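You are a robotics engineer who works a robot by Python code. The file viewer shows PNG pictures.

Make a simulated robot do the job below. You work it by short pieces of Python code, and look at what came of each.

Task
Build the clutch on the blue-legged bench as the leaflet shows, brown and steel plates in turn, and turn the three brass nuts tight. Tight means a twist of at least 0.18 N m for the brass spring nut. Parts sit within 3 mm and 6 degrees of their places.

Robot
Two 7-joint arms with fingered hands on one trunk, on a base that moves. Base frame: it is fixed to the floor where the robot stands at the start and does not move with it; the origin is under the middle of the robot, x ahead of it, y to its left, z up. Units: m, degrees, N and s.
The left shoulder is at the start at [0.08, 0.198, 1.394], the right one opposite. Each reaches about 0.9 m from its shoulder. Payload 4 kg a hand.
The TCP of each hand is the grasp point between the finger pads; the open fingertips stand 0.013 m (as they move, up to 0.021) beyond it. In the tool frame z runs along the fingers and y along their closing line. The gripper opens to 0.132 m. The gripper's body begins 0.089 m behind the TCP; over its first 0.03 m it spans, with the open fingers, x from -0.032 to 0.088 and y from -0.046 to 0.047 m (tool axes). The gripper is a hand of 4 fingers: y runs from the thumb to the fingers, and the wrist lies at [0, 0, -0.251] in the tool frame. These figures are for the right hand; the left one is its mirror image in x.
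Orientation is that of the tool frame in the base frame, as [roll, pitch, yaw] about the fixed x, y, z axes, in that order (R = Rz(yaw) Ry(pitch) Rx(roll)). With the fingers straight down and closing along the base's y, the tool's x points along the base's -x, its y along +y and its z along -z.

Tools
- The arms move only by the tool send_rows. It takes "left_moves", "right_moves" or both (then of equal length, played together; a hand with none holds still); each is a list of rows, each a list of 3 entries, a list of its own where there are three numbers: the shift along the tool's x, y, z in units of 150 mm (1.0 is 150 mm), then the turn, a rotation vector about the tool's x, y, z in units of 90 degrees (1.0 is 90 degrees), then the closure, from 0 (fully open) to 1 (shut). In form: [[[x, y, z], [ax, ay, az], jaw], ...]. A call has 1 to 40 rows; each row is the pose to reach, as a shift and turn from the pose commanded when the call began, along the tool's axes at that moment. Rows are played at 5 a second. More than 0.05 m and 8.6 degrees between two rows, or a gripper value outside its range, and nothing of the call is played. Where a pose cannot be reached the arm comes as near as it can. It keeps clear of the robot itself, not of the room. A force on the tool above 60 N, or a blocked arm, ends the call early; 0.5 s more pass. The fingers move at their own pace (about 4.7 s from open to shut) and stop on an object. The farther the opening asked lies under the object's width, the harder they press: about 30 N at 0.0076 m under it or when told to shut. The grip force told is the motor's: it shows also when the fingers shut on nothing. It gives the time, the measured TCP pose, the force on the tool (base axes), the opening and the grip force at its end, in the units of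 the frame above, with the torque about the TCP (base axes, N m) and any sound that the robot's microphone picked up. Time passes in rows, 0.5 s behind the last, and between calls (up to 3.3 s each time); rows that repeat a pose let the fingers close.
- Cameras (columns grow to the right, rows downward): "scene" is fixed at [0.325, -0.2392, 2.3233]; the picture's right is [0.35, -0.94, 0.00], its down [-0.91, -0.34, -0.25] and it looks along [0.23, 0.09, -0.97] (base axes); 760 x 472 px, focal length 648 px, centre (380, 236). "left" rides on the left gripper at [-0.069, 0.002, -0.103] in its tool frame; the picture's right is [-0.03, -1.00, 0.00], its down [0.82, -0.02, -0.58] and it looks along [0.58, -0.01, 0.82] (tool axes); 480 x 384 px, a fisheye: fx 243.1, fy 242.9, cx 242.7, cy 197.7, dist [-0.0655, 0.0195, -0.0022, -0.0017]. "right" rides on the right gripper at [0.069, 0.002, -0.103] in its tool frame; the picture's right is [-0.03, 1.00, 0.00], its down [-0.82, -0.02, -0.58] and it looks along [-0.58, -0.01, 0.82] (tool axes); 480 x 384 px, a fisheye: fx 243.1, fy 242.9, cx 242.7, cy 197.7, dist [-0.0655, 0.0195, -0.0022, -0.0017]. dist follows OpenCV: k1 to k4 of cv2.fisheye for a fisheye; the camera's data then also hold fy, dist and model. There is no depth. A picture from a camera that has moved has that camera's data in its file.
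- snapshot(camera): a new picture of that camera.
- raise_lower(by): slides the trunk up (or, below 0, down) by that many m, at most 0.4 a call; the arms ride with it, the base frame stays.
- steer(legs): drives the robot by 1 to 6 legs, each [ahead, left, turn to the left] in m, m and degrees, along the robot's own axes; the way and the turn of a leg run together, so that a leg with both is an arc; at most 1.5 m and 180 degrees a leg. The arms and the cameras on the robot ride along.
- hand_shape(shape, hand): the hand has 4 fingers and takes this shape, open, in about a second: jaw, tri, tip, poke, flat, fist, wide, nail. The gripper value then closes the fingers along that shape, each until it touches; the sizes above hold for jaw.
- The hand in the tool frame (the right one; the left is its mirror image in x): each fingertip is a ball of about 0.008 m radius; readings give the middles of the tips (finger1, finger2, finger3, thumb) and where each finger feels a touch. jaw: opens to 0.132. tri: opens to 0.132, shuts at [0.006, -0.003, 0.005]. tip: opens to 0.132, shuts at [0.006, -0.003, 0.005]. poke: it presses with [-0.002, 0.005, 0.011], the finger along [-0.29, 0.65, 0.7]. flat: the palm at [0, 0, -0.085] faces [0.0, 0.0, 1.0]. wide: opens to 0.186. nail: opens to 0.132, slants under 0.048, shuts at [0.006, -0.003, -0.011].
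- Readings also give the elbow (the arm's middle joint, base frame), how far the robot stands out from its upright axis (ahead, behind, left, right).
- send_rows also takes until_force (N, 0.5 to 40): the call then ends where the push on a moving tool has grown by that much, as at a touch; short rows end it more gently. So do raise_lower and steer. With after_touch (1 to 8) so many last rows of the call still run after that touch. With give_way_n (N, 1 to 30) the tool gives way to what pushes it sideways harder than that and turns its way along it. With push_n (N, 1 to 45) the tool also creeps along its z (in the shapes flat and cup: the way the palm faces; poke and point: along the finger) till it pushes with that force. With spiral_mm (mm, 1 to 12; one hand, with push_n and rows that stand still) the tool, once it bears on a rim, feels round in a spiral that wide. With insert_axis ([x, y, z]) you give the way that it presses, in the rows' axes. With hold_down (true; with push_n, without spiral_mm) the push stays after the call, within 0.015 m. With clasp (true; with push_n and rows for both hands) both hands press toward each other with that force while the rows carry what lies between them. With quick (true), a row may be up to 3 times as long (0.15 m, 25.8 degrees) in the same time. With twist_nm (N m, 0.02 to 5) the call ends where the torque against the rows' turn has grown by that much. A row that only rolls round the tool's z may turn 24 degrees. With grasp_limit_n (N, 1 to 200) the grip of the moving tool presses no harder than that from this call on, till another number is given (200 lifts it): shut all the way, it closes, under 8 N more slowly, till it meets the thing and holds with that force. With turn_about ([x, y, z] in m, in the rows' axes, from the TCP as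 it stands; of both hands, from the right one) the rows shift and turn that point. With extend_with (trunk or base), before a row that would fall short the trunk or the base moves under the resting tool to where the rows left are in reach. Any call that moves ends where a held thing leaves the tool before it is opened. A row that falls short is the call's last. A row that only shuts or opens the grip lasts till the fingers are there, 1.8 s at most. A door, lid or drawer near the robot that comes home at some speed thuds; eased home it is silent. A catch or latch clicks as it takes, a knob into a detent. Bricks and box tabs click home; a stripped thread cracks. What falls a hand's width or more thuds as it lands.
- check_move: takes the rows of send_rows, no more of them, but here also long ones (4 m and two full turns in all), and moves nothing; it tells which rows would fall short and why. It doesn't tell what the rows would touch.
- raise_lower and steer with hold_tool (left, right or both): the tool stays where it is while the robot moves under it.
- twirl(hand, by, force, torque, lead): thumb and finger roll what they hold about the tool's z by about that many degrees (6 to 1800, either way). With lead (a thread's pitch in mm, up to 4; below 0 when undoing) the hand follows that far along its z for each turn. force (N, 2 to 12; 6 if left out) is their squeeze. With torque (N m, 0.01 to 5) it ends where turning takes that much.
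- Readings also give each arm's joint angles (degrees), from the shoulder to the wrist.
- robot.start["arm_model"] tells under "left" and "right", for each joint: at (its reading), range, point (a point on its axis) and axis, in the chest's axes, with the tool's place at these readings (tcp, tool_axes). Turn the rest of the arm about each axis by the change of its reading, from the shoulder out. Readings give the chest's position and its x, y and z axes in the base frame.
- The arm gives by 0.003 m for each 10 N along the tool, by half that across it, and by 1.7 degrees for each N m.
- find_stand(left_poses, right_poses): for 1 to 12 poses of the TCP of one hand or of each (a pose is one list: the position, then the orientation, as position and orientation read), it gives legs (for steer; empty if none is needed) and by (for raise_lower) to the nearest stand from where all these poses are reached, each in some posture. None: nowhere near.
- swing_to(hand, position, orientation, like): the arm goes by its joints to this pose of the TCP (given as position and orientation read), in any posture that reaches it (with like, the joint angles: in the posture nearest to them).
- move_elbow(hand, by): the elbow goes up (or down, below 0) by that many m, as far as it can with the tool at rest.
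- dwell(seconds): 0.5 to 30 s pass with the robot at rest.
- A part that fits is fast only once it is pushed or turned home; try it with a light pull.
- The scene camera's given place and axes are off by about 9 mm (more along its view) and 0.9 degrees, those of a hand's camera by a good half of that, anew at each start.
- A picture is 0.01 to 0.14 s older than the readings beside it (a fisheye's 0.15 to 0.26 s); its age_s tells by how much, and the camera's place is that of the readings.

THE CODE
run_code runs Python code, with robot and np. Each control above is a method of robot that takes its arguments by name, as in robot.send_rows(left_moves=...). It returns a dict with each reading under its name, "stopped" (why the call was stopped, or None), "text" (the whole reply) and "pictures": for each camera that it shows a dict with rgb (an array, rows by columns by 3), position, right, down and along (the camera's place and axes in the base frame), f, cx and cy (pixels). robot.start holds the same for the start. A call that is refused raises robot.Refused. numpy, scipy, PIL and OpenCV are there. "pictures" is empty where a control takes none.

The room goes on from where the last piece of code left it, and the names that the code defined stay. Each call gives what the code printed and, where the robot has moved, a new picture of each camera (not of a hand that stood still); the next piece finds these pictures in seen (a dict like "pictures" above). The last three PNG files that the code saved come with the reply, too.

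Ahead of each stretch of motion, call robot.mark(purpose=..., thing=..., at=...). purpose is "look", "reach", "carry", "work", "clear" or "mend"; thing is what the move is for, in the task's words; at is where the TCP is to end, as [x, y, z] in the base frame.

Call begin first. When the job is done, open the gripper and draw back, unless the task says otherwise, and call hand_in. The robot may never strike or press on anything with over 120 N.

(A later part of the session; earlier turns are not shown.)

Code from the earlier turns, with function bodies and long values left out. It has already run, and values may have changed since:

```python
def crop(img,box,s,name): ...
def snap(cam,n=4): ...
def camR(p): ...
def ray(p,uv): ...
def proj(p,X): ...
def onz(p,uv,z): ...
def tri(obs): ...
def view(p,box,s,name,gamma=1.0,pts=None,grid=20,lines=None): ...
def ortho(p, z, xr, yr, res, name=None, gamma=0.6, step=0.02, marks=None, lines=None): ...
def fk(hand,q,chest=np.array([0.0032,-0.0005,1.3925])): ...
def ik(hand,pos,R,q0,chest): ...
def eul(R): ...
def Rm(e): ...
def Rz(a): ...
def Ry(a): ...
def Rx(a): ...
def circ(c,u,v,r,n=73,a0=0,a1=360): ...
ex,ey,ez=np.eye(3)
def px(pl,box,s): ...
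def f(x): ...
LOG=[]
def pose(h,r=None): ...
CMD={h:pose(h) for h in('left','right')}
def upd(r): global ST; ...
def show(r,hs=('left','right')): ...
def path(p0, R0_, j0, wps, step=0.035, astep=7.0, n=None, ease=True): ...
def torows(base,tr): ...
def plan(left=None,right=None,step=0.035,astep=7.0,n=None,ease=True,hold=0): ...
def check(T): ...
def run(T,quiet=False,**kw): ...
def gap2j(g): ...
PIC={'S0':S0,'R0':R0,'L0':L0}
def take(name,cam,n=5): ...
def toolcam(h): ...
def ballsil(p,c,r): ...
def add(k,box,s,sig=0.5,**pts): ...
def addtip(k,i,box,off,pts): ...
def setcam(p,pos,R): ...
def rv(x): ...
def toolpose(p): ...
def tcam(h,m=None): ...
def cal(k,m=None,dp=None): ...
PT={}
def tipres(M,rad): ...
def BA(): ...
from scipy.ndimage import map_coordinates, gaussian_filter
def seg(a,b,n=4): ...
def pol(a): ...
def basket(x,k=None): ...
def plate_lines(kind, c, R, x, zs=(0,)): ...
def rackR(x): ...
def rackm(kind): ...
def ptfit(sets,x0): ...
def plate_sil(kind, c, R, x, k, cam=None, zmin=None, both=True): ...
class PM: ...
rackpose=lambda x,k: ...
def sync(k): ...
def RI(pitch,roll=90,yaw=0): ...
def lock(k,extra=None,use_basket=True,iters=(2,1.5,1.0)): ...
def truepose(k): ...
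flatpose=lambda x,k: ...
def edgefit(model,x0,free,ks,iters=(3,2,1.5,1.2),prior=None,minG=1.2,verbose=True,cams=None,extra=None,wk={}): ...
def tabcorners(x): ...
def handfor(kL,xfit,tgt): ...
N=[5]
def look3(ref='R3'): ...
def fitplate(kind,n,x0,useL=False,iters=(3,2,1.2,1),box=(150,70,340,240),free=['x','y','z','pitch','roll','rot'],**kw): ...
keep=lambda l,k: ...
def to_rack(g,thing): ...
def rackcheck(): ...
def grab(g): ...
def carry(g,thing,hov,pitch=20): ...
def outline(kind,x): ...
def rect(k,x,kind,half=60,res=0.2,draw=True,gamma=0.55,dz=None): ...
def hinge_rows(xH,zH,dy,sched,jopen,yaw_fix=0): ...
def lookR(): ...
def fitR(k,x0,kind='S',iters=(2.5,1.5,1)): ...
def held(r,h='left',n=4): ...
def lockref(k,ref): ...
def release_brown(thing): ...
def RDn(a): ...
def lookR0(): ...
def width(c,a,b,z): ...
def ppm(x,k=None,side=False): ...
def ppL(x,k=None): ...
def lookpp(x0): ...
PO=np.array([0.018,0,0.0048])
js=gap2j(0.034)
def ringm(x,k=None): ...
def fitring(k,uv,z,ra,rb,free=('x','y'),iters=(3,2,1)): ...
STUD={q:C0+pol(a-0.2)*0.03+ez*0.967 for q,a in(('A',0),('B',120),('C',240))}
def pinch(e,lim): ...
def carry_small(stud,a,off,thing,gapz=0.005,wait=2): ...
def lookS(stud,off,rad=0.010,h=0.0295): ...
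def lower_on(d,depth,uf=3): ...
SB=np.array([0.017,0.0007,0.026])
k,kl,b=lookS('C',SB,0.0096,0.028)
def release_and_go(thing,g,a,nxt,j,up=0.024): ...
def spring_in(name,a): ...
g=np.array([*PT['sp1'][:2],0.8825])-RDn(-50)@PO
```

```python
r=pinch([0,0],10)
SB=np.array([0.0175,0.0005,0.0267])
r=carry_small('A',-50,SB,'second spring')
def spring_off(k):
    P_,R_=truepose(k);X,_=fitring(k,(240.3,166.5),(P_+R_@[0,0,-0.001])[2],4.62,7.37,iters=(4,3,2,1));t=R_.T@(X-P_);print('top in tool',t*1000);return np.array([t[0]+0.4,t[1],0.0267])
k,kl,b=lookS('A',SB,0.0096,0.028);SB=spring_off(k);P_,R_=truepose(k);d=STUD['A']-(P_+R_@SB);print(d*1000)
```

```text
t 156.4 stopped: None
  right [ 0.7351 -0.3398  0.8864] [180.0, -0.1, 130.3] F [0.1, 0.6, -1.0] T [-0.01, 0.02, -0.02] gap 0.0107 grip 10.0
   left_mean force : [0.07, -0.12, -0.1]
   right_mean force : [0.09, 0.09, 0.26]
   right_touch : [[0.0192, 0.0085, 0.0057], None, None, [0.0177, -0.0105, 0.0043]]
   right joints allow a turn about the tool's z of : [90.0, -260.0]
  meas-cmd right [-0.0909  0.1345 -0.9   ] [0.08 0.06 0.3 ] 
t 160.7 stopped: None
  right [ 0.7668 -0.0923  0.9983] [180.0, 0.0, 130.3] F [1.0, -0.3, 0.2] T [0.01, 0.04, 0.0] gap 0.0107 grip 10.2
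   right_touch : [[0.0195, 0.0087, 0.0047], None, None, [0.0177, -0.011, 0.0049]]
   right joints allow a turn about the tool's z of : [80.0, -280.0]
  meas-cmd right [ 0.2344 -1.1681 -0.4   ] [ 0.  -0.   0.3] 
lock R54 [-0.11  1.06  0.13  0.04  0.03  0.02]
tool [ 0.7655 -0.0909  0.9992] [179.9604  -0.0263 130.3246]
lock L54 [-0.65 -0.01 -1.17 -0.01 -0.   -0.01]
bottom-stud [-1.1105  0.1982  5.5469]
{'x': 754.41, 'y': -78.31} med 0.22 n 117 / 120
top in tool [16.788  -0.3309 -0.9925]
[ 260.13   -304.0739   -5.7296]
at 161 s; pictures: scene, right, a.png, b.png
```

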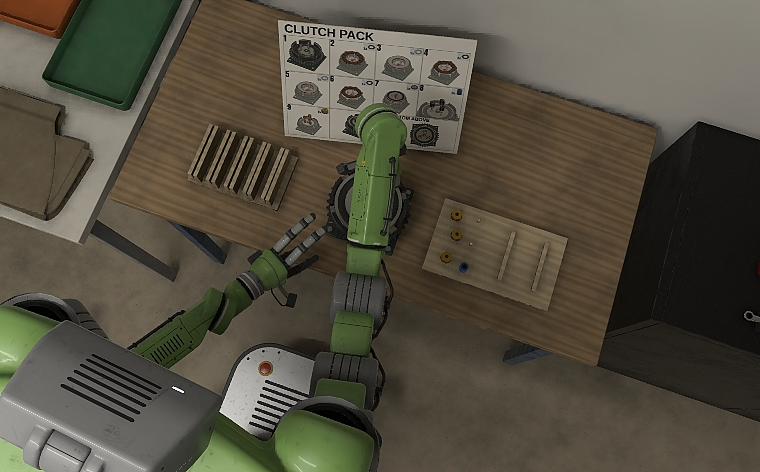

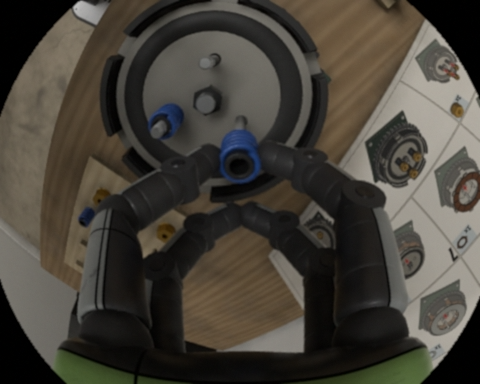

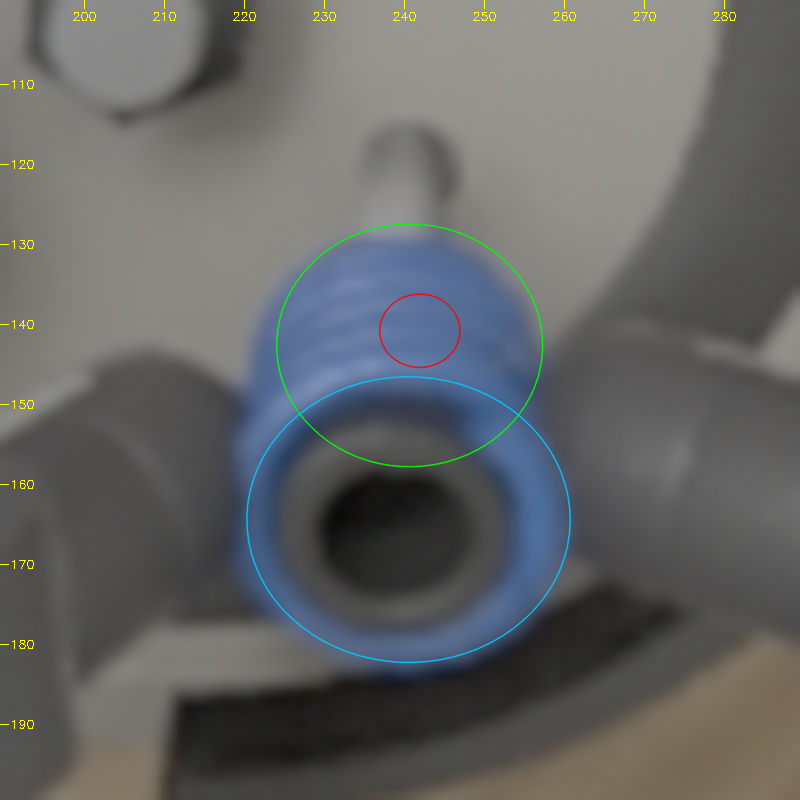

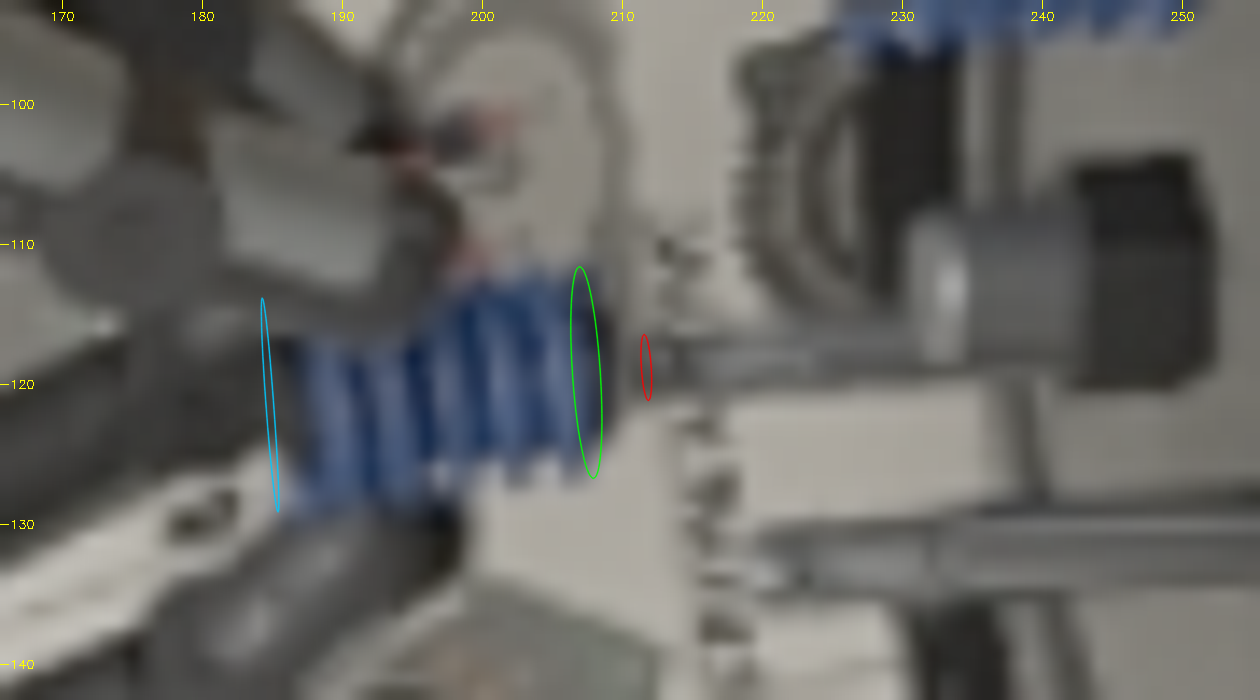

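```python
def spring_off(k):
    P_,R_=truepose(k);X,_=fitring(k,(240.3,166.5),(P_+R_@[0,0,-0.001])[2],4.62,7.37,iters=(4,3,2,1));t=R_.T@(X-P_);print('top in tool',t*1000);return np.array([t[0]+0.0004,t[1],0.0267])
SB=spring_off(k);P_,R_=truepose(k);d=STUD['A']-(P_+R_@SB);print(d*1000)
assert np.linalg.norm(d[:2])<0.003
robot.mark(purpose='carry',thing='second spring',at=(CMD['right'][0]-[0,0,0.045]).tolist())
r=lower_on(d*0.75,0.045)
k,kl,b=lookS('A',SB,0.0096,0.028)
```

```text
{'x': 754.41, 'y': -78.31} med 0.22 n 117 / 120
top in tool [16.788  -0.3309 -0.9925]
[ 1.5421  0.5774 -5.5462]
t 163.7 stopped: None
  right [ 0.767  -0.0909  0.9538] [180.0, -0.1, 130.3] F [-0.5, 1.0, 0.2] T [0.0, 0.01, 0.0] gap 0.0106 grip 9.5
   right_touch : [[0.0185, 0.0103, 0.005], None, None, [0.0182, -0.0099, 0.005]]
   right joints allow a turn about the tool's z of : [70.0, -290.0]
  meas-cmd right [-0.7222 -0.2012  0.1   ] [0.08 0.06 0.3 ] 
lock R55 [ 0.37  0.07 -1.6   0.01 -0.08  0.04]
tool [ 0.7668 -0.0908  0.9531] [179.9529   0.0091 130.3492]
lock L55 [-0.4  -0.05 -1.27  0.01  0.01  0.01]
bottom-stud [ -0.2613  -0.4768 -40.5695]
at 164 s; pictures: scene, right, a.png, b.png
```

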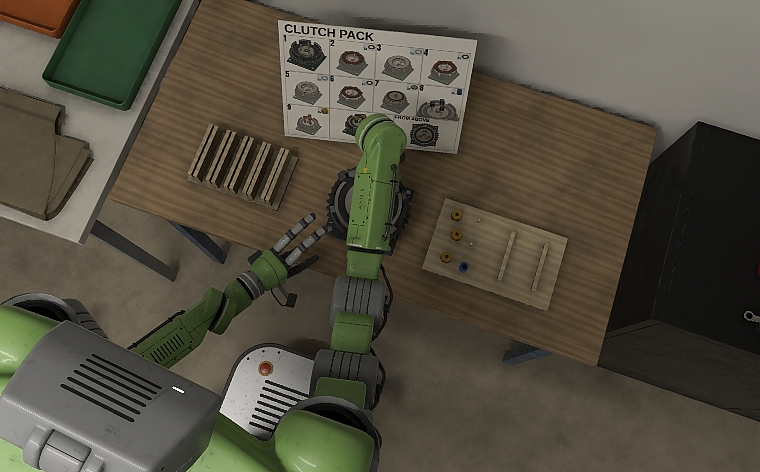

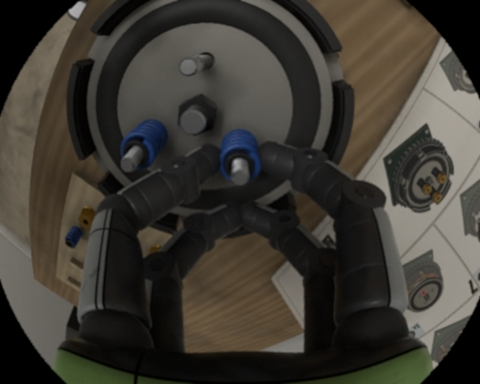

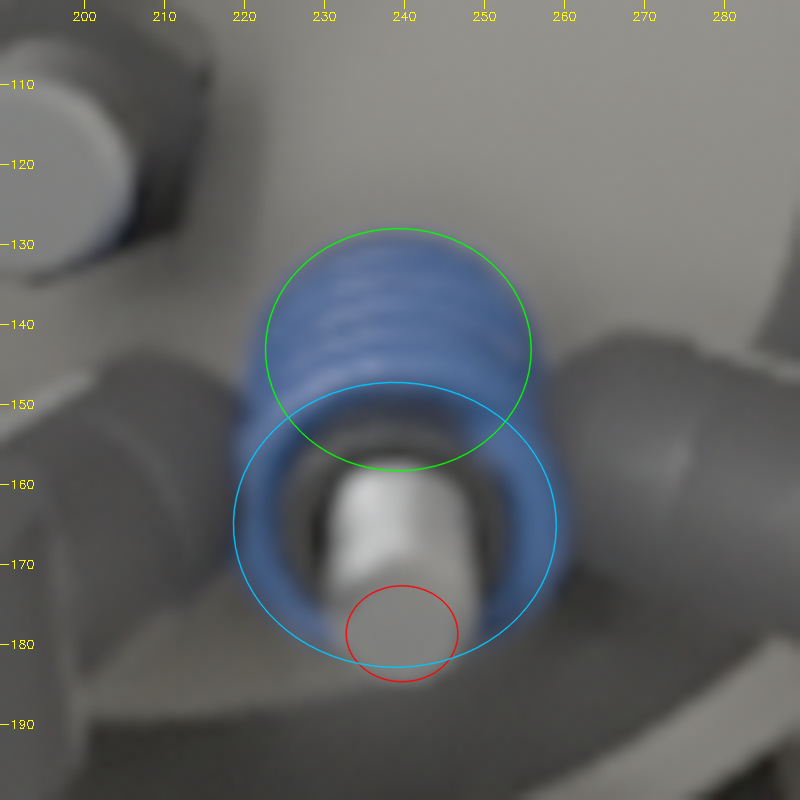

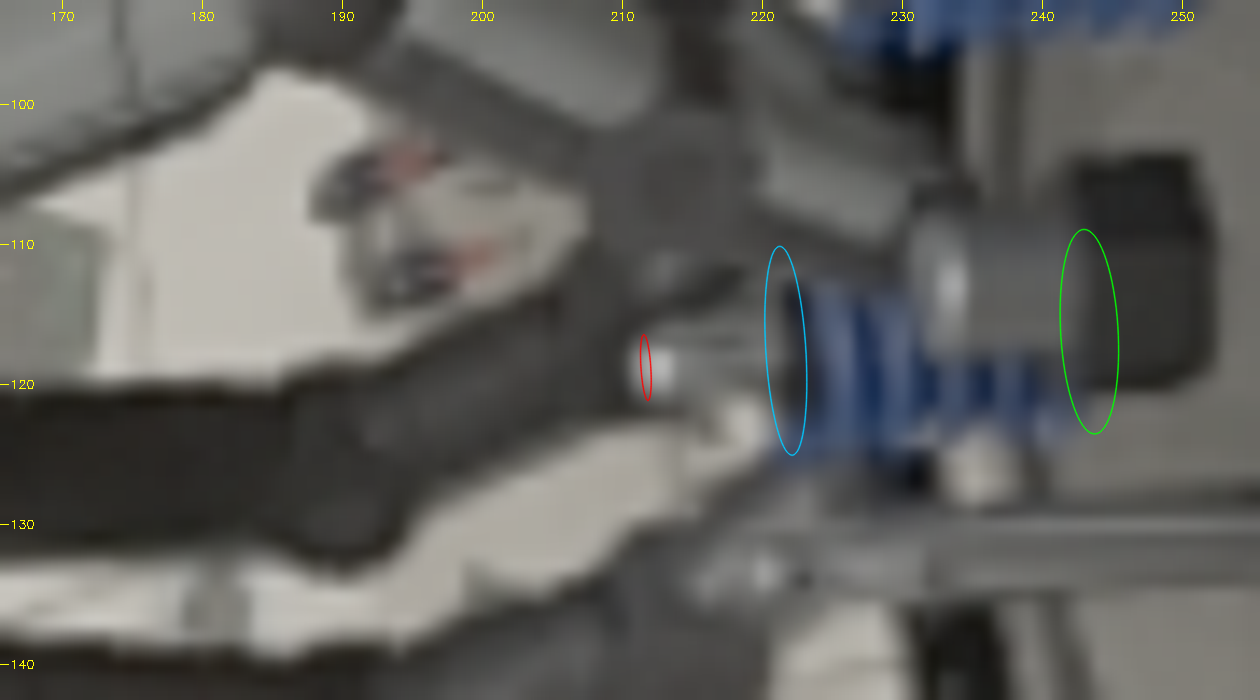

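```python
sync(k)
g=np.array([*PT['sp0'][:2],0.8825])-RDn(-15)@PO
r=release_and_go('second spring',g,-15,'third spring',js)
e=spring_in('sp0',-15)
if np.abs(e[:2]).max()<2.2e-3:
    r=pinch(e*0.6 if np.abs(e[:2]).max()>1.2e-3 else [0,0],10)
    if sum(t is not None for t in r.get('right_touch',[]))==2:
        r=carry_small('B',70,SB,'third spring',wait=0 if r['right_gripper_force']>8 else 2)
        k,kl,b=lookS('B',SB,0.0096,0.028);SB=spring_off(k);P_,R_=truepose(k);d=STUD['B']-(P_+R_@SB);print(d*1000)
```

```text
t 169.3 stopped: None
  right [ 0.6823 -0.3323  0.9124] [-179.8, 0.0, 164.8] F [0.5, -0.3, -0.2] T [-0.02, 0.0, 0.0] gap 0.0338 grip 0.1
   right joints allow a turn about the tool's z of : [130.0, -220.0]
  meas-cmd right [ 0.3053 -0.1766  1.1   ] [-0.19  0.05 -0.2 ] 
R56 tool [ 0.6815 -0.3317  0.9126] [-179.8528   -0.0721  164.8409]
{'x': 664.57, 'y': -326.55} med 0.15 n 113 / 120
t 170.8 stopped: None
  right [ 0.6829 -0.3315  0.8864] [-179.8, 0.0, 164.9] F [0.4, -0.2, -0.4] T [0.0, 0.01, 0.0] gap 0.0338 grip 0.1
   right joints allow a turn about the tool's z of : [130.0, -220.0]
  meas-cmd right [ 0.9472 -0.2902 -0.9   ] [-0.19  0.05 -0.1 ] 
R57 tool [ 0.6831 -0.3313  0.8867] [-179.8617   -0.0647  164.8927]
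{'x': 664.27, 'y': -325.96} med 0.35 n 110 / 120
in tool [ 1.5866  0.2569 -6.6149]
t 171.9 stopped: None
  right [ 0.6816 -0.3317  0.8872] [-179.8, 0.0, 164.8] F [0.3, 0.3, 0.2] T [0.01, 0.02, -0.01] gap 0.0131 grip 0.1
   left_mean force : [-0.32, -0.05, -0.15]
   right_mean force : [-0.07, 0.09, 0.21]
   right_touch : [[0.0186, 0.0099, 0.0066], None, None, [0.017, -0.0102, 0.0055]]
   right joints allow a turn about the tool's z of : [130.0, -220.0]
  meas-cmd right [ 0.5269 -0.8855 -0.1   ] [-0.19  0.05 -0.2 ] 
t 176.9 stopped: None
  right [ 0.7154 -0.0345  0.9989] [179.6, 0.1, -110.0] F [0.2, 0.0, -0.2] T [0.0, 0.02, 0.01] gap 0.011 grip 10.4
   right_touch : [[0.019, 0.0097, 0.0051], None, None, [0.0182, -0.0117, 0.0056]]
   right joints allow a turn about the tool's z of : [200.0, -170.0]
  meas-cmd right [-0.9585  0.5024  0.2   ] [0.23 0.34 0.  ] 
lock R58 [ 0.32  0.54 -1.54  0.05  0.   -0.01]
tool [ 0.7163 -0.0341  0.9974] [ 179.6307    0.144  -109.9748]
lock L58 [-0.61 -0.25 -1.48 -0.01  0.01 -0.02]
bottom-stud [-0.1656  0.9916  3.6222]
{'x': 711.52, 'y': -49.77} med 0.17 n 112 / 120
top in tool [16.3374 -0.8241 -1.0464]
[-0.4519 -1.2467 -3.6202]
at 177 s; pictures: scene, right, c.png, a.png, b.png
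```

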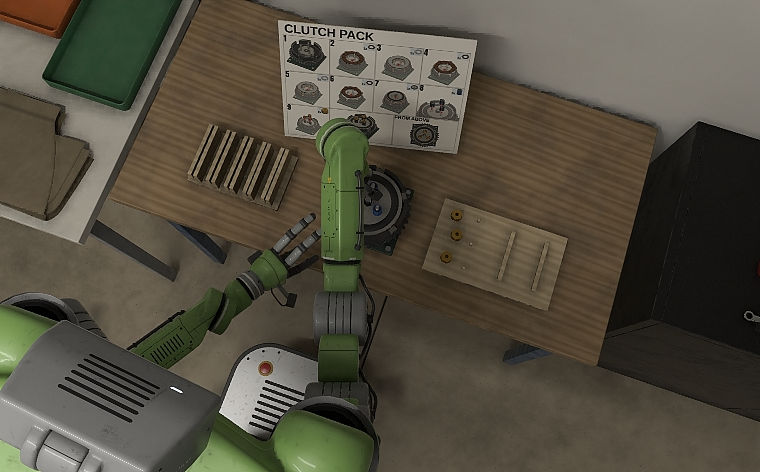

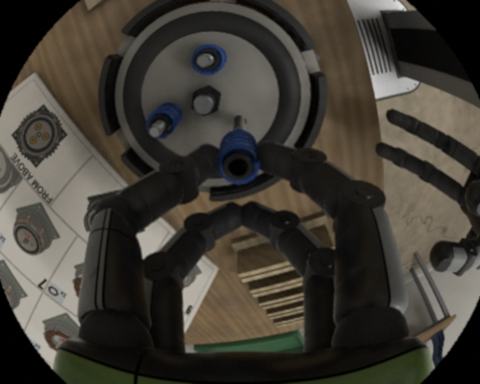

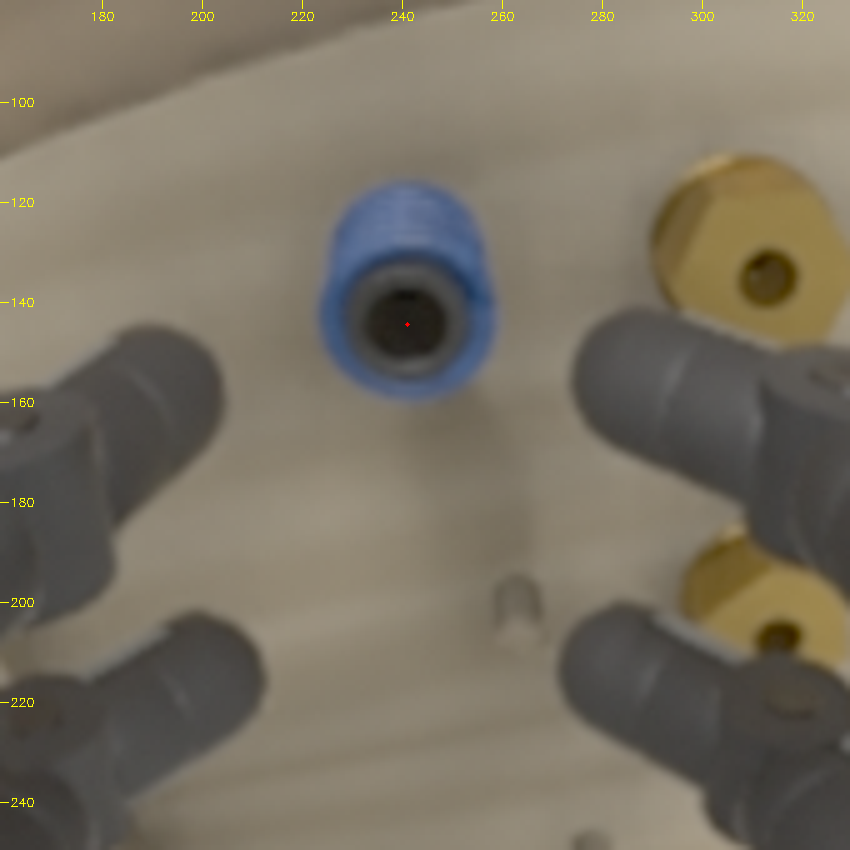

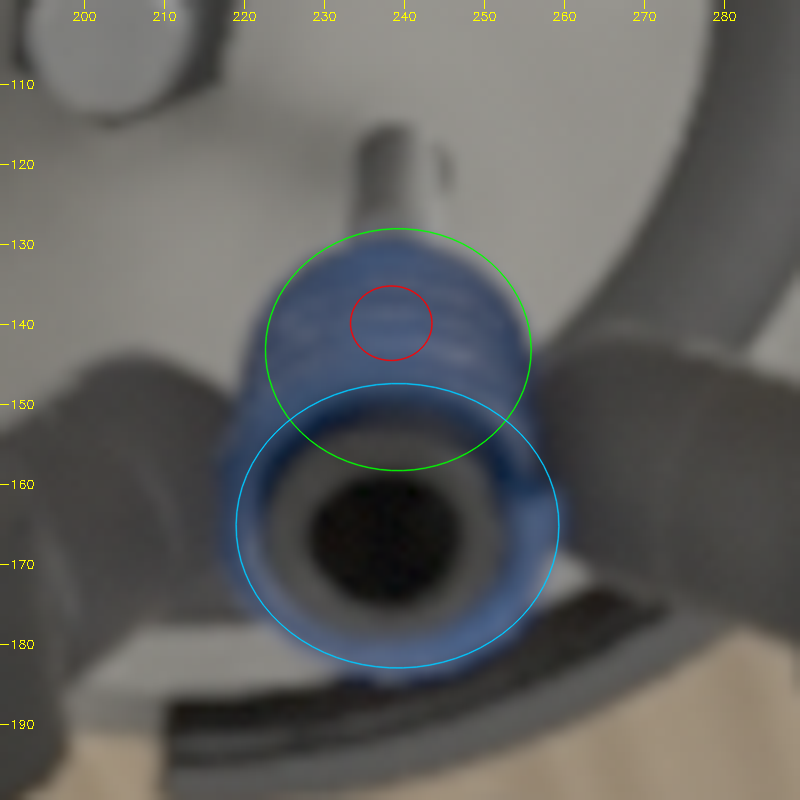

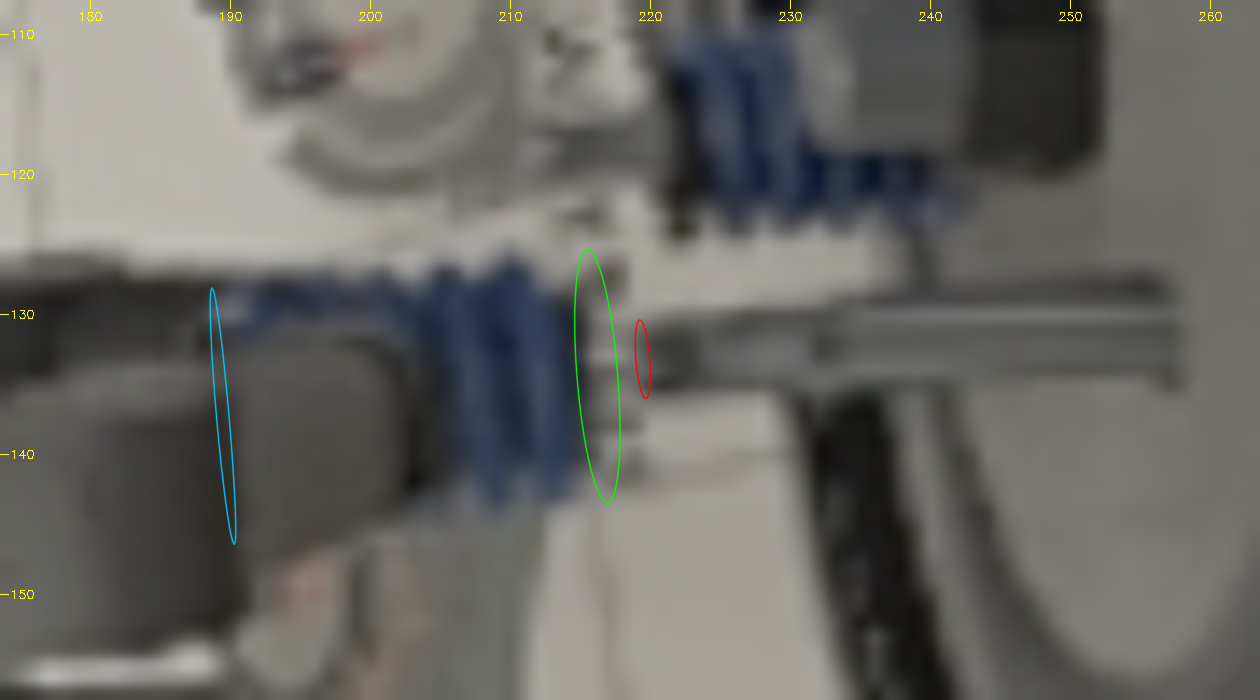

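```python
robot.mark(purpose='carry',thing='third spring',at=(CMD['right'][0]-[0,0,0.045]).tolist())
r=lower_on(d*0.8,0.0443)
k,kl,b=lookS('B',SB,0.0096,0.028)
def nutm(x,k=None):
    c=np.array([x['x'],x['y'],x['z']]);V=[c+pol(x['a']+60*i)*x['af']/np.sqrt(3) for i in range(7)]
    return [seg(V[i],V[i+1],12)[1:-1]/1000 for i in range(6)]+[circ(c,ex,ey,x['rh'],30)/1000]
def fitnut(ks,X,free=('x','y','a'),a0=None,af=24,rh=3.6,verbose=True):
    best=None
    IM={k:gaussian_filter(PIC[k]['rgb'].astype(float),(0.8,0.8,0)) for k in ks};Gm={k:np.sqrt(sum(np.gradient(IM[k],axis=i)**2 for i in(0,1)).sum(2)) for k in ks}
    for a in([a0] if a0 is not None else range(0,60,15)):
        x=edgefit(nutm,dict(x=X[0]*1000,y=X[1]*1000,z=X[2]*1000,a=a,af=af,rh=rh),list(free),ks,iters=(4,3,2,1),verbose=False)
        sc=sum(map_coordinates(Gm[k],proj(cal(k),np.vstack(nutm(x)))[:,::-1].T,order=1).mean() for k in ks)
        if best is None or sc>best[0]: best=(sc,x)
    if verbose: print({q:round(float(v),2) for q,v in best[1].items()},round(best[0],1))
    return best[1]
NU={}
NU['n2']=fitnut(['R47','R48','R52'],PT['n2'],('x','y','z','a','af','rh'))
NU['n1']=fitnut(['R47','R48','R52','R53'],PT['n1'],('x','y','z','a','af','rh'))
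NU['n0']=fitnut(['R52','R53','R56'],PT['n0'],('x','y','z','a','af','rh'))
view(PIC['R53'],(180,0,400,180),6,'c.png',0.55,lines=[proj(cal('R53'),l) for q in NU.values() for l in nutm(q)])
```

```text
t 180.0 stopped: None
  right [ 0.7156 -0.0356  0.9537] [179.6, 0.1, -110.1] F [-1.7, 1.2, -0.1] T [0.02, 0.01, -0.03] gap 0.0106 grip 9.8
   right_touch : [[0.0174, 0.0086, 0.0051], None, None, [0.0178, -0.0113, 0.0045]]
   right joints allow a turn about the tool's z of : [190.0, -170.0]
  meas-cmd right [-0.397   0.3998 -0.7   ] [ 0.23  0.34 -0.1 ] 
lock R59 [ 0.93 -0.26 -0.33  0.04 -0.02 -0.05]
tool [ 0.7164 -0.0355  0.9536] [ 179.5791    0.1364 -110.1471]
lock L59 [-0.65 -0.43 -1.31 -0.03  0.05 -0.02]
bottom-stud [  0.4515  -0.1061 -40.123 ]
{'x': 780.21, 'y': -274.63, 'z': 872.77, 'a': -3.35, 'af': 23.04, 'rh': 4.05} 49.2
{'x': 735.09, 'y': -288.91, 'z': 870.55, 'a': 57.16, 'af': 23.61, 'rh': 4.05} 60.8
{'x': 676.24, 'y': -282.06, 'z': 874.44, 'a': 22.74, 'af': 23.29, 'rh': 4.05} 49.4
at 180 s; pictures: scene, right, a.png, b.png, c.png
```

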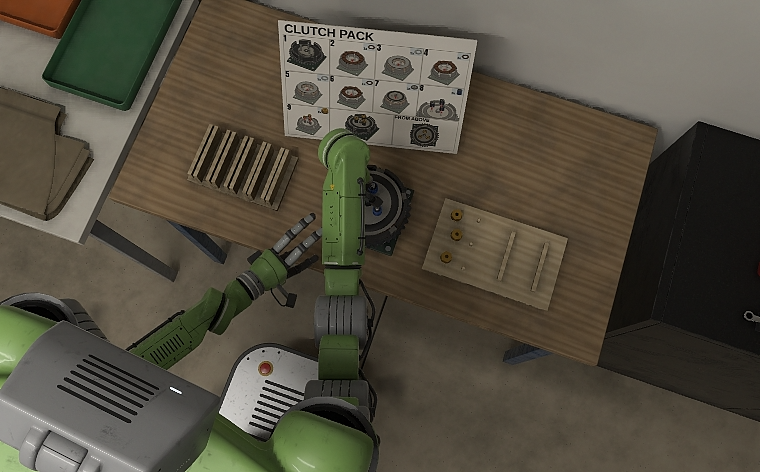

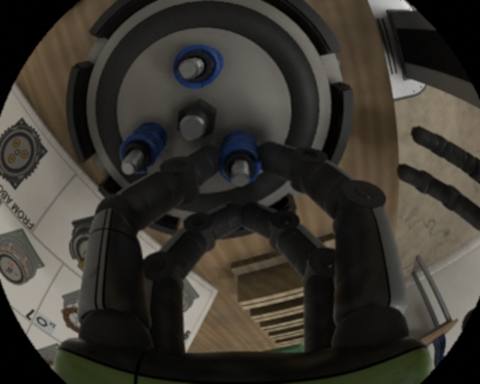

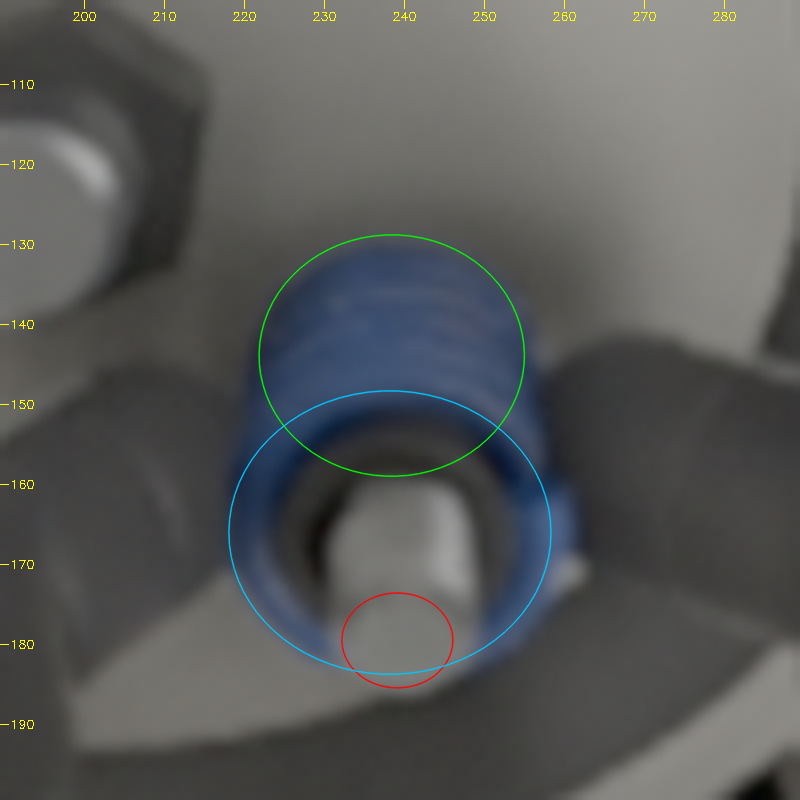

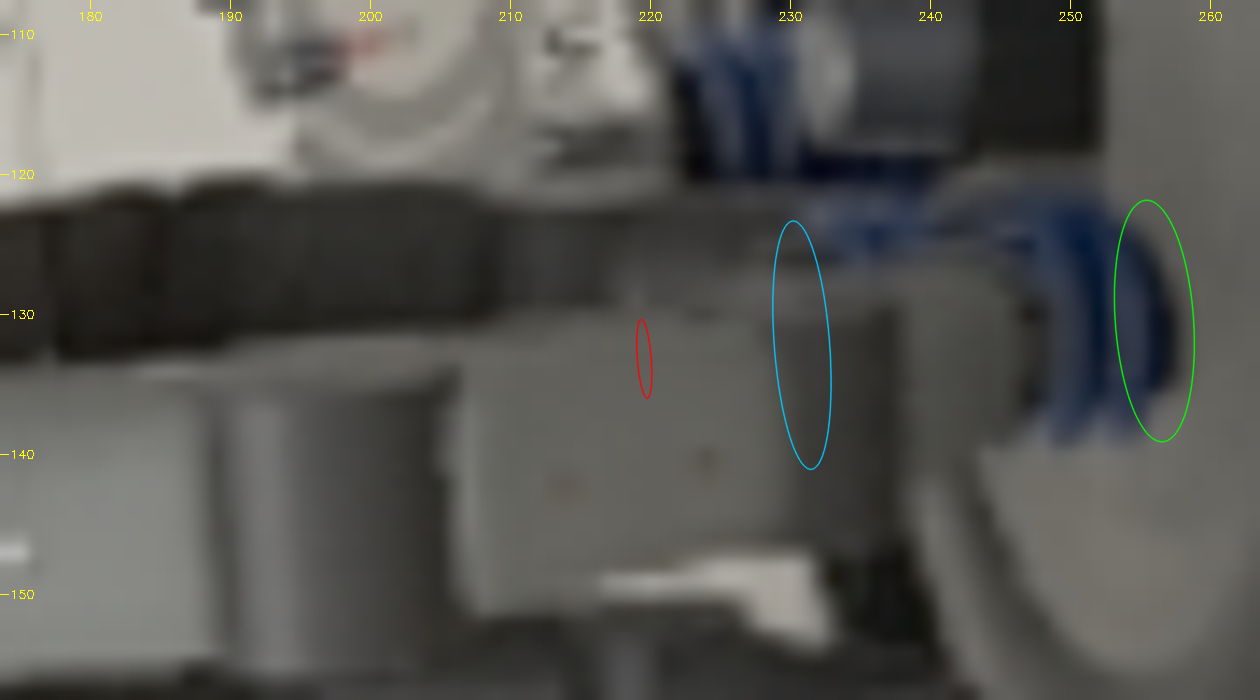

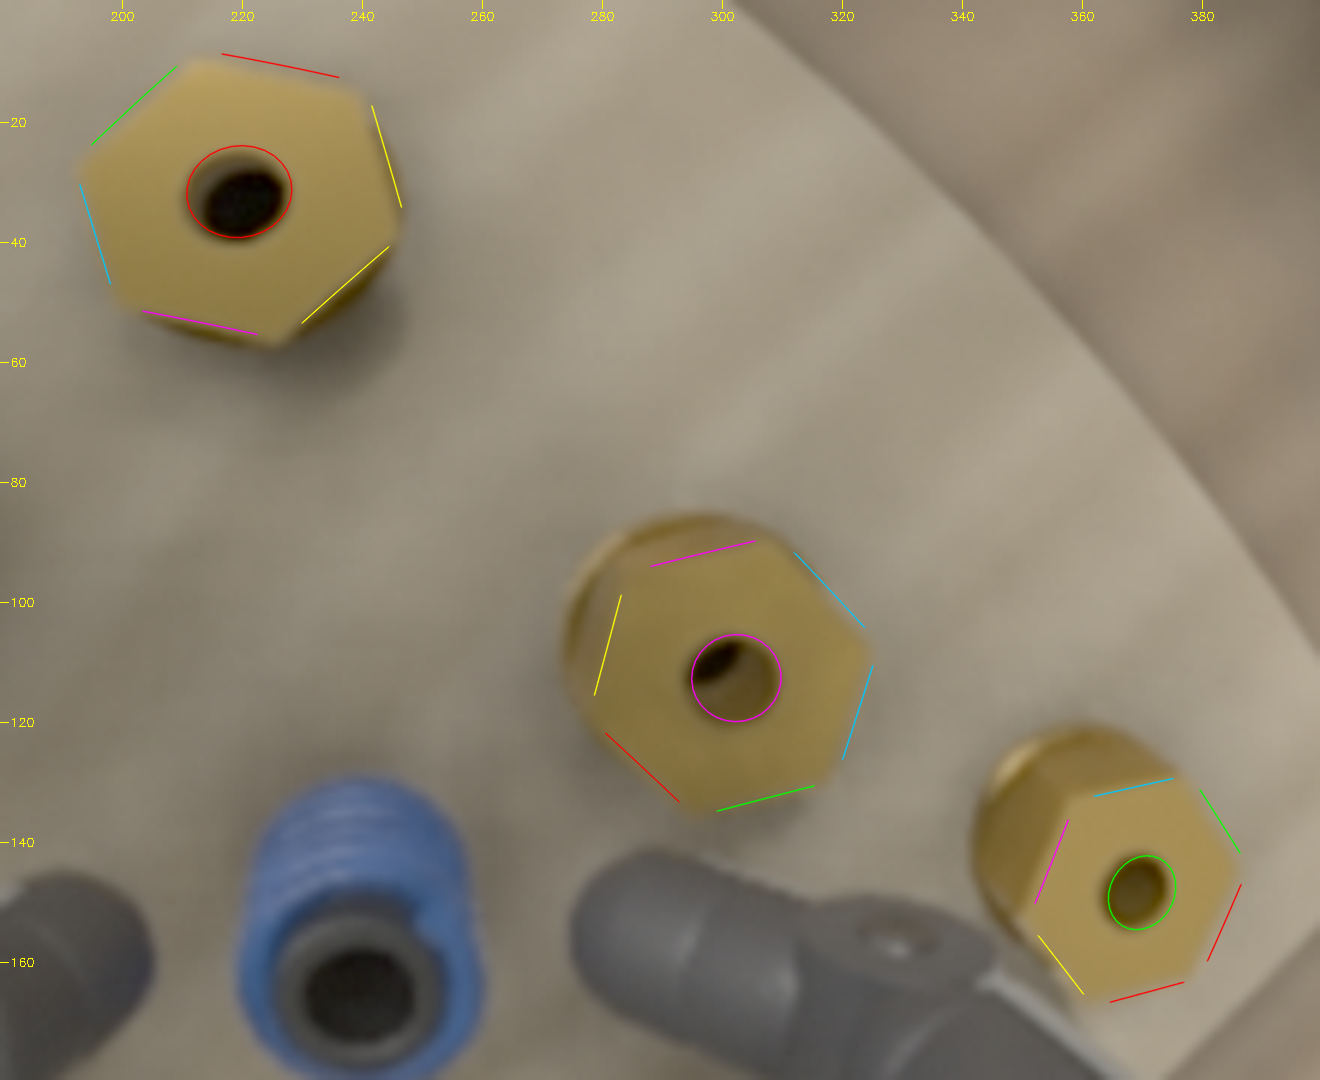

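```python
take('S60','scene',6);take('L60','left',6);take('R60','right',6)
view(PIC['S60'],(0,0,760,472),2,'a.png',0.8)
view(PIC['L60'],(0,0,480,384),2,'b.png',0.7)
view(PIC['R60'],(0,0,480,384),2,'c.png',0.7)
print(LOG[-1]['text'])
```

```text
time_s: 180.0
left_position: [0.5927, 0.0038, 0.9811]
left_orientation: [105.8, -0.1, 61.1]
left_ft_force: [0.2, -0.2, 0.2]
left_ft_torque: [0.02, -0.01, 0.0]
left_finger_gap: 0.1303
left_gripper_force: 0.1
left_shape: jaw
left_fingertips: [[-0.0183, 0.0735, 0.005], [0.0181, 0.0735, 0.0051], [0.0178, -0.0746, 0.0053], [-0.0185, -0.0748, 0.0052]]
left_joint angles: [-29.3, -63.9, 60.1, 79.2, 157.0, 1.5, -157.7]
left_elbow: [0.1284, 0.2597, 1.1603]
right_position: [0.7156, -0.0356, 0.9537]
right_orientation: [179.6, 0.1, -110.1]
right_ft_force: [-1.7, 1.2, -0.1]
right_ft_torque: [0.02, 0.01, -0.03]
right_finger_gap: 0.0106
right_gripper_force: 9.8
right_shape: tip
right_fingertips: [[0.0175, 0.015, 0.0044], [-0.0184, 0.0049, 0.0049], [-0.0183, -0.0063, 0.0043], [0.0184, -0.0163, 0.0053]]
right_touch: [[0.0174, 0.0086, 0.0051], -, -, [0.0178, -0.0113, 0.0045]]
right_joint angles: [-18.5, 15.7, 35.3, 53.2, 132.2, 131.7, -9.4]
right_elbow: [0.4274, -0.1342, 1.1643]
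right joints allow a turn about the tool's z of: [190.0, -170.0]
trunk travel left (down, up): [-0.811, 0.029]
robot x, y, heading: [0.1627, -0.0023, 0.0]
stands out: [0.616, 0.275, 0.349, 0.282]
chest position: [0.1608, 0.001, 1.4047]
chest axes: [[1.0, 0.0001, -0.0011], [-0.0001, 1.0, -0.0008], [0.0011, 0.0008, 1.0]]
at 180 s; pictures: a.png, b.png, c.png
```

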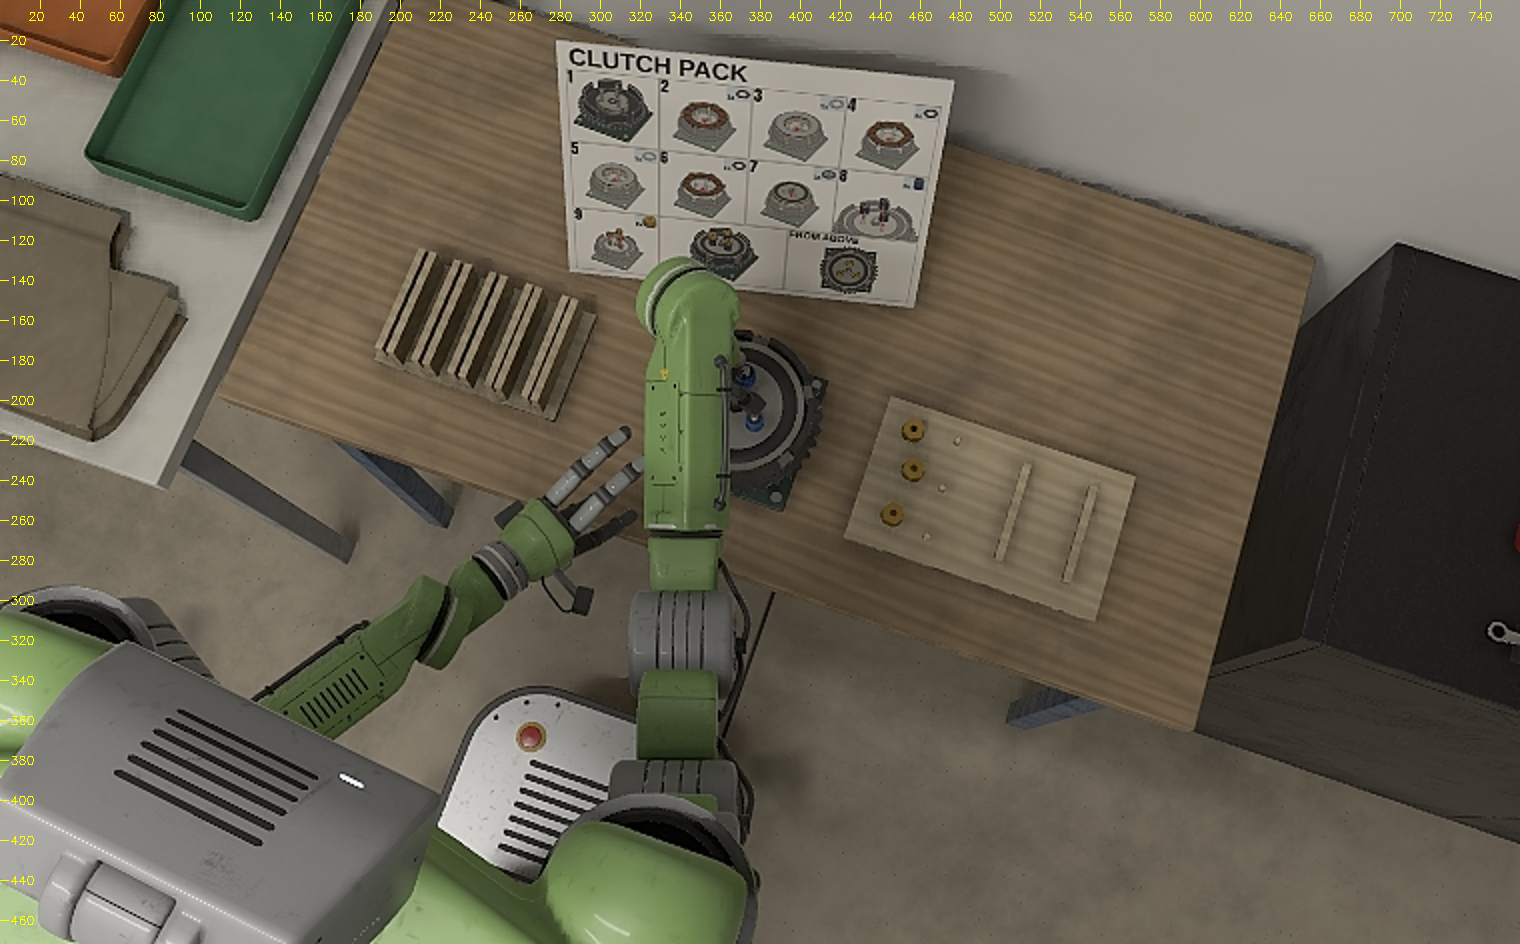

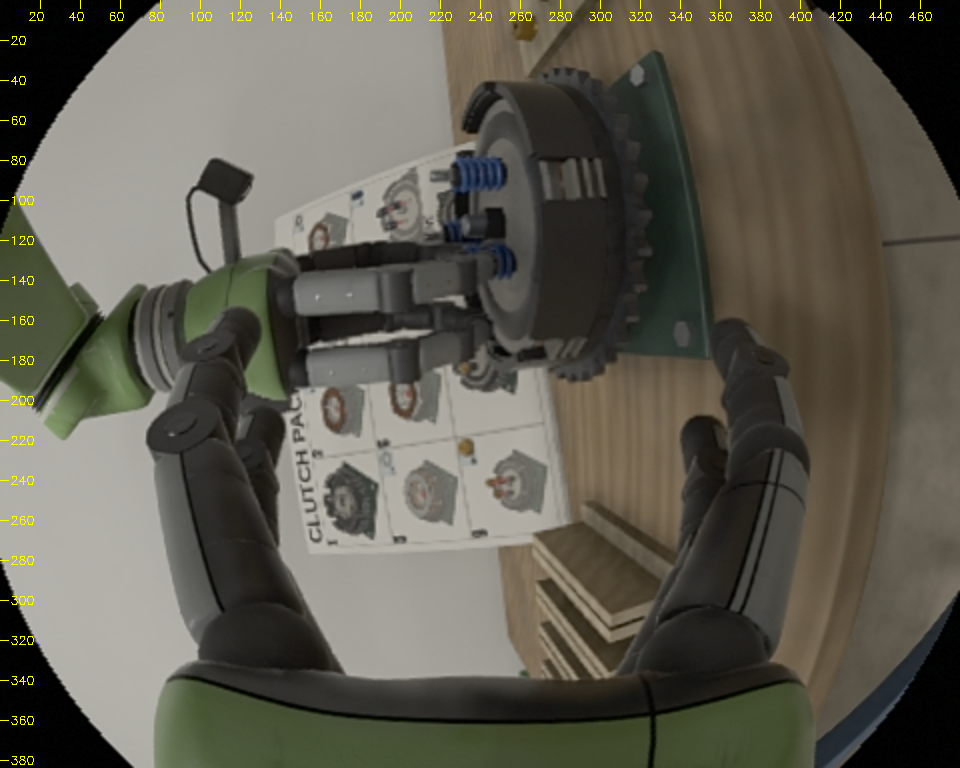

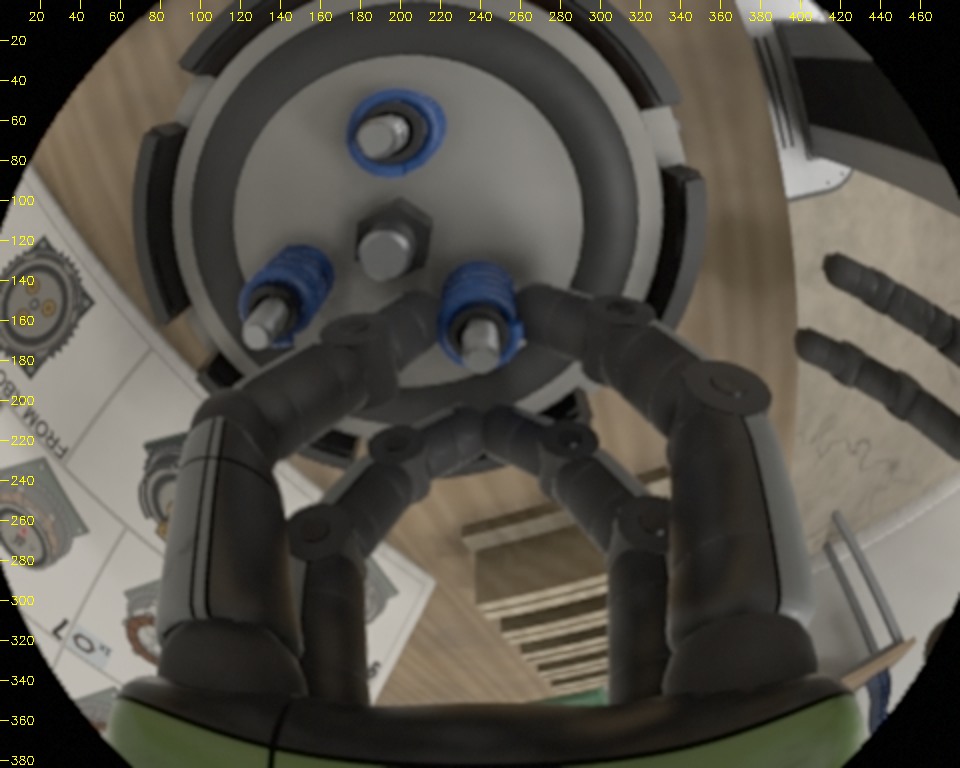

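```python
sync(k)
print(NU)
aN=142.7
g=np.array([PT['n0'][0],PT['n0'][1],0.8695])-RDn(aN)@PO
r=release_and_go('third spring',g,aN,'first brass nut',js)
k=lookR0()
x=fitnut([k],PT['n0'],a0=22.7,af=23.2,rh=4.05)
view(PIC[k],(170,70,310,210),7,'a.png',0.6,lines=[proj(cal(k),l) for l in nutm(x)],grid=10)
view(PIC[k],(170,70,310,210),7,'b.png',0.6,grid=10)
```

```text
{'n2': {'x': np.float64(780.2124650116564), 'y': np.float64(-274.6313503887718), 'z': np.float64(872.7666054393737), 'a': np.float64(-3.354531103776259), 'af': np.float64(23.03953842773906), 'rh': np.float64(4.047836416201135)}, 'n1': {'x': np.float64(735.0946542359573), 'y': np.float64(-288.9084547403396), 'z': np.float64(870.5536324354213), 'a': np.float64(57.16495962239596), 'af': np.float64(23.61126921490325), 'rh': np.float64(4.054319435312002)}, 'n0': {'x': np.float64(676.2400966803391), 'y': np.float64(-282.0629643366454), 'z': np.float64(874.4441711915453), 'a': np.float64(22.743425269758553), 'af': np.float64(23.291023913500577), 'rh': np.float64(4.051886367347683)}}
t 185.9 stopped: None
  right [ 0.6643 -0.2742  0.8988] [-179.8, -0.1, -37.0] F [0.7, -1.4, 0.1] T [0.01, -0.03, 0.01] gap 0.0334 grip 0.1
   right joints allow a turn about the tool's z of : [280.0, -70.0]
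  meas-cmd right [ 1.419  -2.0646  0.5   ] [ 0.1 -0.2  0.3] 
R60 tool [ 0.6641 -0.2735  0.899 ] [-179.8676   -0.0567  -37.1104]
{'x': 676.45, 'y': -281.44, 'z': 872.99, 'a': 22.57, 'af': 23.2, 'rh': 4.05} 40.3
at 186 s; pictures: scene, right, a.png, b.png
```

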